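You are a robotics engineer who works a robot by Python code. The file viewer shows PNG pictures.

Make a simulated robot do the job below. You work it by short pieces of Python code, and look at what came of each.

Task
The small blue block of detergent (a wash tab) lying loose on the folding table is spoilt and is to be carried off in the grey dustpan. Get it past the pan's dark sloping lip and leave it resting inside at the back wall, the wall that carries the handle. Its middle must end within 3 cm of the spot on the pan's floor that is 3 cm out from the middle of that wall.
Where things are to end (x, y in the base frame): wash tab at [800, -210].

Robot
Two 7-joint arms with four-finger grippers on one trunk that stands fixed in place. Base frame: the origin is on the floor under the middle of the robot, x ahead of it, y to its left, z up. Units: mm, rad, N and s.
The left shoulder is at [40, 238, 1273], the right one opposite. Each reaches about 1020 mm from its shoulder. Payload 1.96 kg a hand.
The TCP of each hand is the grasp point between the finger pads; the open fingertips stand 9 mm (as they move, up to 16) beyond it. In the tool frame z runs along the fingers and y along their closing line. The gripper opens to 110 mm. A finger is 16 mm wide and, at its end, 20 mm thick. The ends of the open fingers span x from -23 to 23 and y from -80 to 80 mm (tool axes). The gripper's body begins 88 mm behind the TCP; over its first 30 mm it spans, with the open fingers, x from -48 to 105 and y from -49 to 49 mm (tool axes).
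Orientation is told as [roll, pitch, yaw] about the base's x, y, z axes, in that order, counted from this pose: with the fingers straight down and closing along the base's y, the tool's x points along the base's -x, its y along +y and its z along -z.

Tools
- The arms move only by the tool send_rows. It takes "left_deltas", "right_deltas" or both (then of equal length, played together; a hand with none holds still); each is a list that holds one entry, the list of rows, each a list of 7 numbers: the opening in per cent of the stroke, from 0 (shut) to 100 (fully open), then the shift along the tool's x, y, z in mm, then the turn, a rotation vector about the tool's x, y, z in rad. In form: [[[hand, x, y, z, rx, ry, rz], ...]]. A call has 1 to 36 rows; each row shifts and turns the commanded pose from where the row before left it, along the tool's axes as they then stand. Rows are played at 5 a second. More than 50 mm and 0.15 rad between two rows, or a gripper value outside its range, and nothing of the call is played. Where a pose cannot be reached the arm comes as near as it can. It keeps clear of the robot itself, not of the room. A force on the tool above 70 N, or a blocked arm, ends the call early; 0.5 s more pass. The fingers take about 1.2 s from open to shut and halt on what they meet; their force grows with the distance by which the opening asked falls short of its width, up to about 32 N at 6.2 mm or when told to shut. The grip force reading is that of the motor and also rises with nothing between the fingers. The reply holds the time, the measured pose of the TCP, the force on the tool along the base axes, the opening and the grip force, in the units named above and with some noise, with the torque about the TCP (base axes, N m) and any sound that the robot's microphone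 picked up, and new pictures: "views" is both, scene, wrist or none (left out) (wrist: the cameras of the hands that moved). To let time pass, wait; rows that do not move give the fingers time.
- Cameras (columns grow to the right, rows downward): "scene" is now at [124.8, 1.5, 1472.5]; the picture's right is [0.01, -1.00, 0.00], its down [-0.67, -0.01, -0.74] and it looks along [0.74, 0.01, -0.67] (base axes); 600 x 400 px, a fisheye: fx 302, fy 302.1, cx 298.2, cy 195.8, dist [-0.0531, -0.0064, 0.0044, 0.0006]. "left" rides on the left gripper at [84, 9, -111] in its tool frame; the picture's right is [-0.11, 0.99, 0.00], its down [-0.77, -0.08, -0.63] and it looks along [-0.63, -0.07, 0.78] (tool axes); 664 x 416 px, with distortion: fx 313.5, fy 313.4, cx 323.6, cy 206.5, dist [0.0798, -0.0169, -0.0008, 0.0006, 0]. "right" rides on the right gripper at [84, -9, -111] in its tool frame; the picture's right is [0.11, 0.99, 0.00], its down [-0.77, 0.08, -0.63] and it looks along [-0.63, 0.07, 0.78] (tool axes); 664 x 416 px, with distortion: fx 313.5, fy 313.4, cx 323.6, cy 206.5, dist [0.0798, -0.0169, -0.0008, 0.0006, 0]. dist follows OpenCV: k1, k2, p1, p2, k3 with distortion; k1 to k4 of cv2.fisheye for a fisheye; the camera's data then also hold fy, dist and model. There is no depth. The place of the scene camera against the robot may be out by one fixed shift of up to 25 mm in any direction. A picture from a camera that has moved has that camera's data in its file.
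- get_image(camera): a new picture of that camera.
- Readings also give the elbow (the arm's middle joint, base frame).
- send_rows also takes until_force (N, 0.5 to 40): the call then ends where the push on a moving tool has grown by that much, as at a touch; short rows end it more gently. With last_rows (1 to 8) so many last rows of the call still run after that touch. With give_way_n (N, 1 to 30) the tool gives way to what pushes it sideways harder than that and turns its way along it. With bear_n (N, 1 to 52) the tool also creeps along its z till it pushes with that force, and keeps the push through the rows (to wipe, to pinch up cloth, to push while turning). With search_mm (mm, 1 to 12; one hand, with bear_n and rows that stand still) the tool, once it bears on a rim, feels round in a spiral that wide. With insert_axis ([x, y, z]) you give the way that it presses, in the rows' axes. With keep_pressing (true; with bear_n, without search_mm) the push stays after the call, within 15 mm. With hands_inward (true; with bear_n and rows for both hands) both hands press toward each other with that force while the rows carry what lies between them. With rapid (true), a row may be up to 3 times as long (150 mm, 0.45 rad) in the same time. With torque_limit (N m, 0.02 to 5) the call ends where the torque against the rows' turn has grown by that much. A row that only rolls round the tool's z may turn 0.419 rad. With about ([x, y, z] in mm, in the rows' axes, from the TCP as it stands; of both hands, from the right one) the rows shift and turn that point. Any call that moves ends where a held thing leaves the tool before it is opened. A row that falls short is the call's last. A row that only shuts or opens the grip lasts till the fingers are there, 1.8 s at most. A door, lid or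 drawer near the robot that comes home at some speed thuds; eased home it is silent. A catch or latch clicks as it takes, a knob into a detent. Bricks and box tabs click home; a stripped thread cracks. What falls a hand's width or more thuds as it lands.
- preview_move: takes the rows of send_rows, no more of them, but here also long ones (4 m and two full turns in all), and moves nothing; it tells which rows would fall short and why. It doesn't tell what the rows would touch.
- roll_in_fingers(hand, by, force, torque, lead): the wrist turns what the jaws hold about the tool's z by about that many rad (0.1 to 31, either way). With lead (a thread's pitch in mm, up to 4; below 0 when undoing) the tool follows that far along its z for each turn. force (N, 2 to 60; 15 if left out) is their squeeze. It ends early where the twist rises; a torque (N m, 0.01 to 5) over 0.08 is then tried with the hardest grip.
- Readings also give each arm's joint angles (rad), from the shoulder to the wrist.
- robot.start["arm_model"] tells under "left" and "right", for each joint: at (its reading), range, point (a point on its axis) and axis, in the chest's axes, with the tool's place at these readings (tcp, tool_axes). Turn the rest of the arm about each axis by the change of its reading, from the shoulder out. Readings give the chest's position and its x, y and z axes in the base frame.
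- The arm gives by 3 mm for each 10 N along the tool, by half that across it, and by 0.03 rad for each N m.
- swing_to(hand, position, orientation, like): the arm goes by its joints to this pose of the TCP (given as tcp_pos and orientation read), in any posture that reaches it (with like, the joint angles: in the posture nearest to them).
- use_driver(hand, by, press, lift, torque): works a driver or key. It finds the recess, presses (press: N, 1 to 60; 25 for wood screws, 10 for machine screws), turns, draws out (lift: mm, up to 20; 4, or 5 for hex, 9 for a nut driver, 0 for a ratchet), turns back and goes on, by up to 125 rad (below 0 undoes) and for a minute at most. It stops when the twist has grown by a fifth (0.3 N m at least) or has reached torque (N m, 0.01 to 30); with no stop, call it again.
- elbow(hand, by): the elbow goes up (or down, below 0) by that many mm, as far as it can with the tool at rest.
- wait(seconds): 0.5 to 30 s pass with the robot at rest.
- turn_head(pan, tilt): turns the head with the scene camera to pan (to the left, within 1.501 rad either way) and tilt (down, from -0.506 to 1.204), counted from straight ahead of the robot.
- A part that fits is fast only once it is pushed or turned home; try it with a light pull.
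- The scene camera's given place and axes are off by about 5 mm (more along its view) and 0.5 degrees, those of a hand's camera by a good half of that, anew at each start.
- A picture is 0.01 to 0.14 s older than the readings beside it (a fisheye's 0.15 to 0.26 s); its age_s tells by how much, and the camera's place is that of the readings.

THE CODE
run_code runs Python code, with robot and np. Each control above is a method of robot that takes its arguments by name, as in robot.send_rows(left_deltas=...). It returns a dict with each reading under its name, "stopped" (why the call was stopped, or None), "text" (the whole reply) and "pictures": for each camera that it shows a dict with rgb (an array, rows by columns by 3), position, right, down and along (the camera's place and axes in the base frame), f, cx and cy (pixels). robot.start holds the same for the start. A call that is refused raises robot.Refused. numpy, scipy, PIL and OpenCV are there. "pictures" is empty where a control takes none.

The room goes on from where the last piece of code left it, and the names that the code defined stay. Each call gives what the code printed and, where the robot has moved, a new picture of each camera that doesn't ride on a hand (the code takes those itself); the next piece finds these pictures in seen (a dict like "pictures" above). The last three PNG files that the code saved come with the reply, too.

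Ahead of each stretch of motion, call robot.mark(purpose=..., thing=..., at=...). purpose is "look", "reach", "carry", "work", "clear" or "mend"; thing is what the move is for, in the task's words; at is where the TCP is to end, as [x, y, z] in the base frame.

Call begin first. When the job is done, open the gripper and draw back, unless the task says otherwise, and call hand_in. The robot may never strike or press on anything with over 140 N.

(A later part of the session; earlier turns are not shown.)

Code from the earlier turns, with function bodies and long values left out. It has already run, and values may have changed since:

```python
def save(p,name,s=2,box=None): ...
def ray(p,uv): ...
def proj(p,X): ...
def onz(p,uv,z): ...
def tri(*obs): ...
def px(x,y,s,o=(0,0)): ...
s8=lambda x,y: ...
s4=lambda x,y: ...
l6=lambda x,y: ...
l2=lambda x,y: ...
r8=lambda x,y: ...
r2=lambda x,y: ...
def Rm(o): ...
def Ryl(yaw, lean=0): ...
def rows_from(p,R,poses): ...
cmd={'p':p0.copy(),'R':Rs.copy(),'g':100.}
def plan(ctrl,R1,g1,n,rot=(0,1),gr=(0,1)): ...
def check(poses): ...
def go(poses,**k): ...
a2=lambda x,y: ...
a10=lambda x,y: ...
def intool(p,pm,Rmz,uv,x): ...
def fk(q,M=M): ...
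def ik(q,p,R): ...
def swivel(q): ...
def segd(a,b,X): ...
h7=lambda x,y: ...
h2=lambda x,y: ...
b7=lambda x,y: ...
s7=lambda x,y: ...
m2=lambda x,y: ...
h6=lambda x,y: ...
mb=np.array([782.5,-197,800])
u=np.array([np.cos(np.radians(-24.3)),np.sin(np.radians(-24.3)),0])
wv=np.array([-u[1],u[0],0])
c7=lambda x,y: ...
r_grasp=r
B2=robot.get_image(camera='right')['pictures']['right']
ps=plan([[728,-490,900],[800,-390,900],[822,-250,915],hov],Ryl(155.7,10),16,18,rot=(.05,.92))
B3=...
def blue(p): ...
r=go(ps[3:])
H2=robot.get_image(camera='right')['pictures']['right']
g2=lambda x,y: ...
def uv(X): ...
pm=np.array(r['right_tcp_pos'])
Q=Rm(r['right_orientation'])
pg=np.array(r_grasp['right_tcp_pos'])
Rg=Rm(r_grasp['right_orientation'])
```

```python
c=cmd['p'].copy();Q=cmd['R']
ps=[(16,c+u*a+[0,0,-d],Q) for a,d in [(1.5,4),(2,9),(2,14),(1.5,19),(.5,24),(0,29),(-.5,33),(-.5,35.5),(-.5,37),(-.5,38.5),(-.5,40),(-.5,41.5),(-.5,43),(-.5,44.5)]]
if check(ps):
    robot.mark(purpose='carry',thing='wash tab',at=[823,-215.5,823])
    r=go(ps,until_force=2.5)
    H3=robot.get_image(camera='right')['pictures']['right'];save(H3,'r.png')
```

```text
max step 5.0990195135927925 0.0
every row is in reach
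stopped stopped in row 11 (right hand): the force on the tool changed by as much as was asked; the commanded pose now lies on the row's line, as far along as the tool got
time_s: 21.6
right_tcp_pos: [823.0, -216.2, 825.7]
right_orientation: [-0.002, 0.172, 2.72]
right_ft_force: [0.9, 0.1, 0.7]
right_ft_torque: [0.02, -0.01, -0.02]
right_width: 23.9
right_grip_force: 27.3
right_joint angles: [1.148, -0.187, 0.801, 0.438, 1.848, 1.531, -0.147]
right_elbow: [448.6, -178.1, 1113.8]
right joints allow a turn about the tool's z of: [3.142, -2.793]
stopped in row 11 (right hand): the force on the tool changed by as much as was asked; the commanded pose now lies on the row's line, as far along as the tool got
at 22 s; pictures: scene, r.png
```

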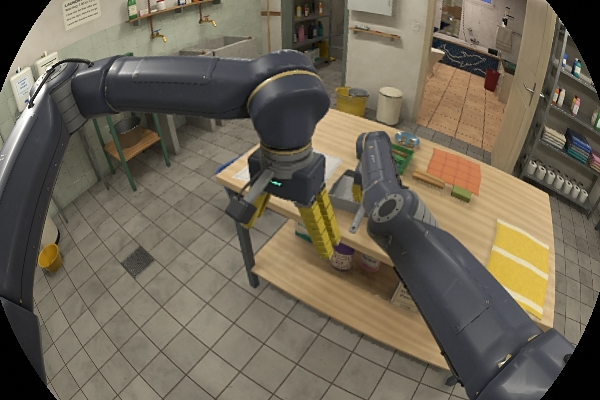

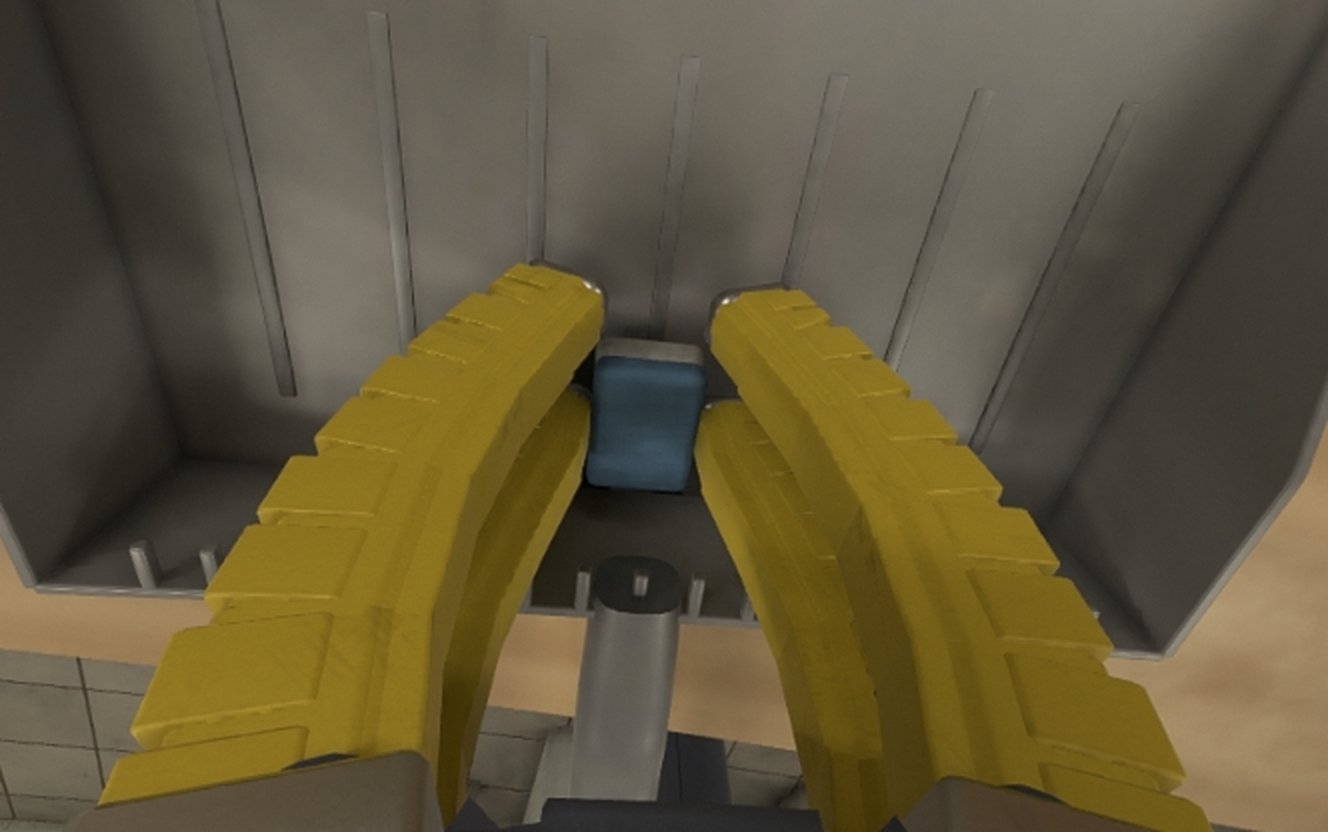

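```python
pl=np.array(r['left_tcp_pos']);Rl=Rm(r['left_orientation'])
LH=np.array([pl+Rl@np.array([x,y,z]) for x in (-23,23) for y,z in ((-80,9),(-75,-40),(-55,-88))]+[pl+Rl@np.array([x,-49,z]) for x in(-48,48) for z in(-88,-140)])
end=[785,-350,960]
c=cmd['p'].copy();cmd['g']=42.
ps=[(42,c,cmd['R'])]+plan([c+u*8+[0,0,70],[835,-240,945],end],Ryl(150,2),42,11)
q=r['right_joint angles'];dm=[]
for g,p,Q in ps:
    q=ik(q,p,Q);pts=fk(q)[2];dm.append(round(min(segd(pts[1],pts[3],LH),segd(pts[3],pts[5],LH))));print(uv(p),dm[-1])
if check(ps) and min(dm)>80:
    robot.mark(purpose='clear',thing='wash tab',at=end)
    r=go(ps)
    F=robot.get_image(camera='right')['pictures']['right'];save(F,'r.png')
    L3=robot.get_image(camera='left')['pictures']['left'];save(L3,'l.png')
```

```text
[44.8 -0.8 25.7] 108
[45.5 -0.9 31.8] 107
[47.4 -1.5 46.5] 108
[50.7 -4.4 69.6] 111
[ 54.7 -12.2  94.3] 114
[ 58.6 -26.4 115.8] 117
[ 61.6 -46.3 132.4] 121
[ 63.5 -69.7 144.1] 127
[ 64.7 -94.6 152. ] 134
[  65.2 -117.7  156.9] 142
[  65.2 -132.4  159.2] 147
[  65.2 -138.4  160. ] 149
max step 26.188987198884657 0.020353211839024665
every row is in reach
stopped None
time_s: 24.9
right_tcp_pos: [785.3, -351.3, 959.4]
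right_orientation: [0.002, 0.042, 2.619]
right_ft_force: [0.2, 0.8, 0.8]
right_ft_torque: [-0.02, 0.06, -0.02]
right_width: 47.7
right_grip_force: 3.3
right_joint angles: [1.215, -0.115, 0.817, 0.805, 1.578, 2.149, -0.693]
right_elbow: [462.6, -211.1, 1137.8]
right joints allow a turn about the tool's z of: [3.665, -2.269]
at 25 s; pictures: scene, r.png, l.png
```

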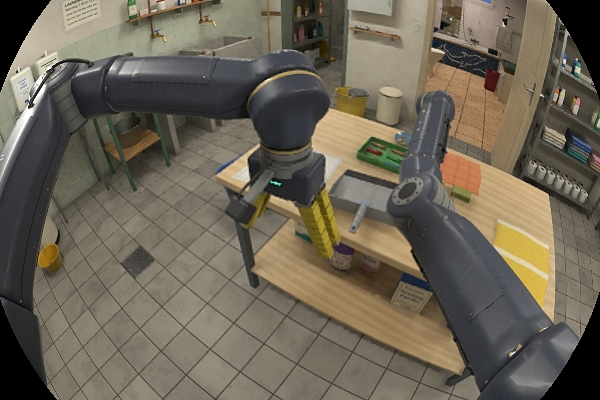

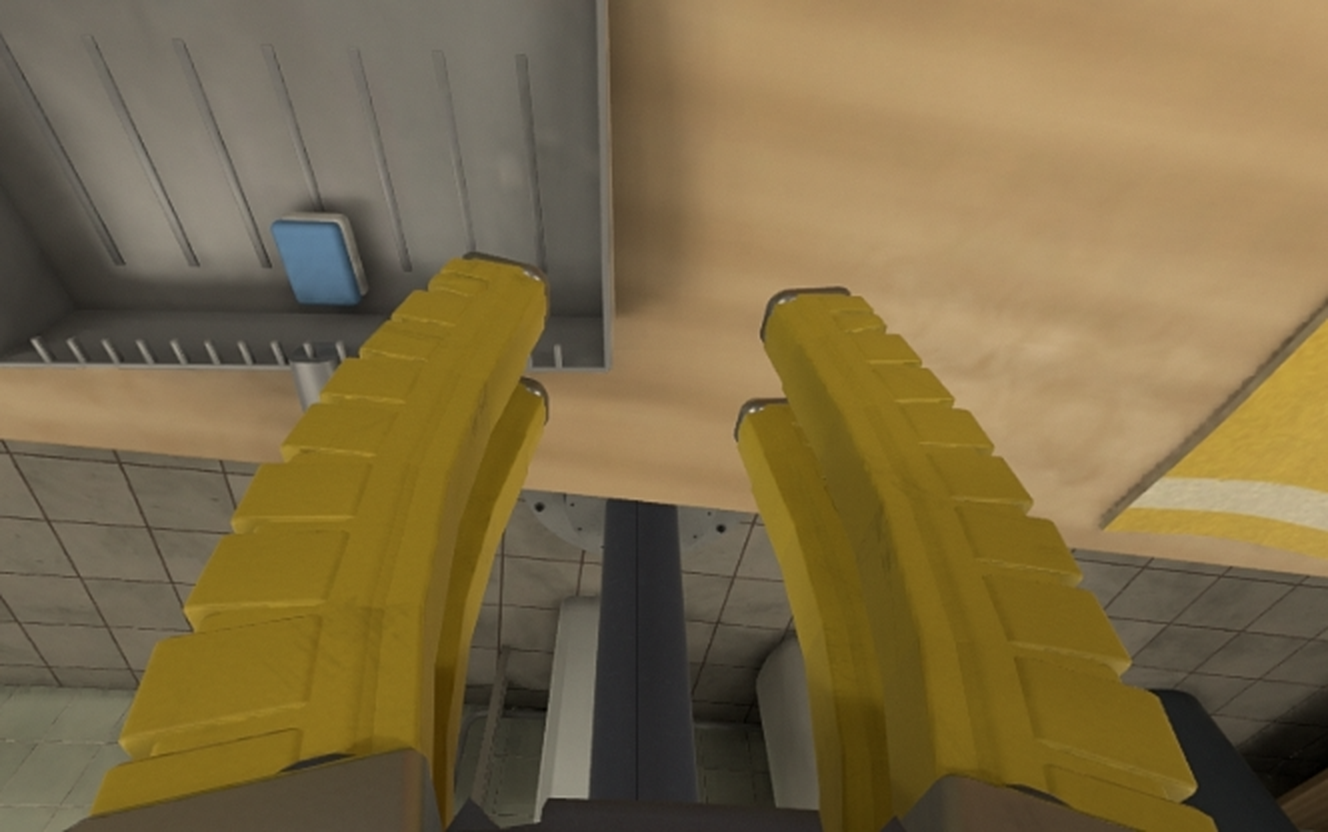

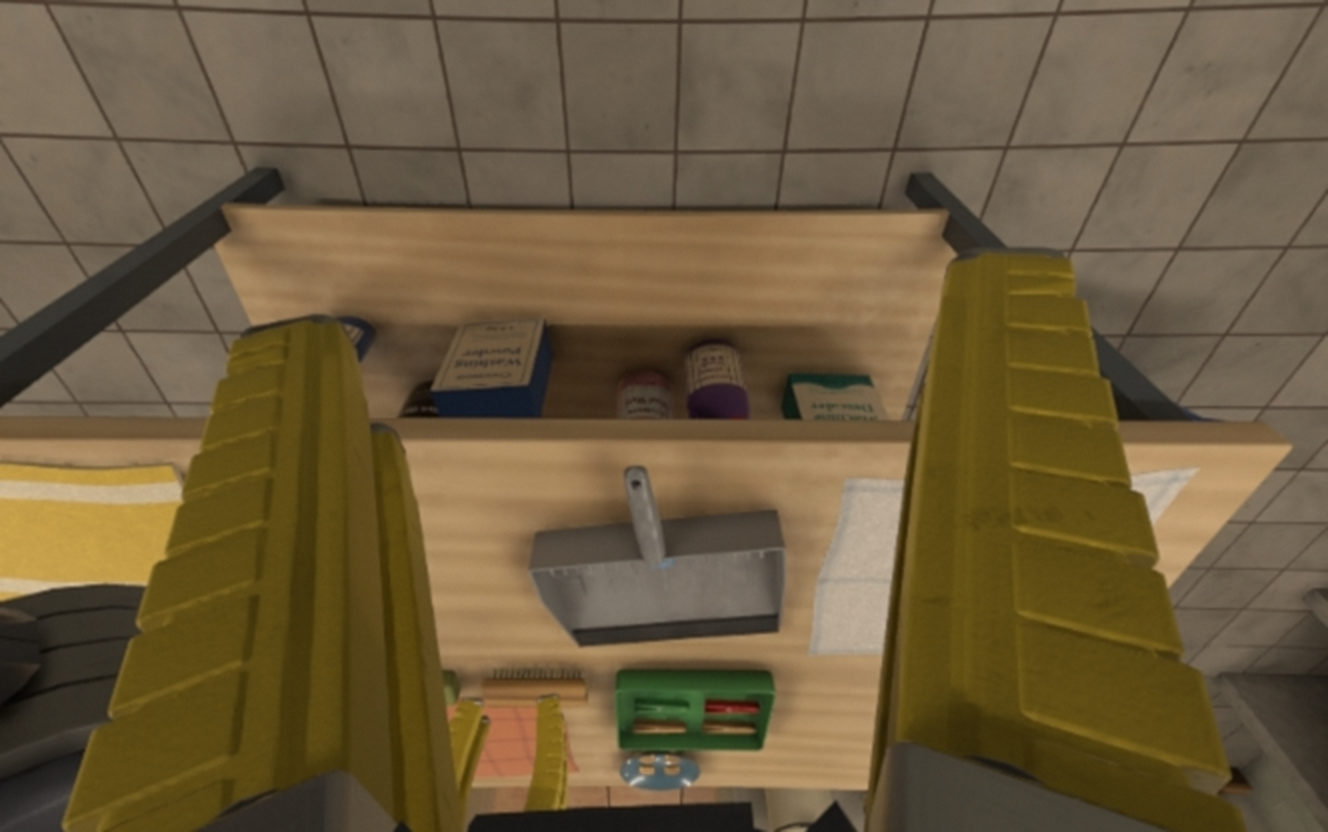

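```python
T=np.array([onz(F,px(*q,2),817) for q in [(270,220),(338,221),(361,305),(298,304)]]).mean(0)
print(T,uv(T),np.linalg.norm(T[:2]-[800,-210]),uv(onz(F,px(610,371,2),848)),uv(onz(F,px(76,308,2),803)))
```

```text
[ 810.284 -208.832  817.   ] [30.2  0.7 17. ] 10.350378601319663 [  -2.6 -123.6   48. ] [  0.2 120.8   3. ]
at 25 s; pictures: none, as the robot has not moved
```

Request:
hand_in()

```text
Handed in.
```

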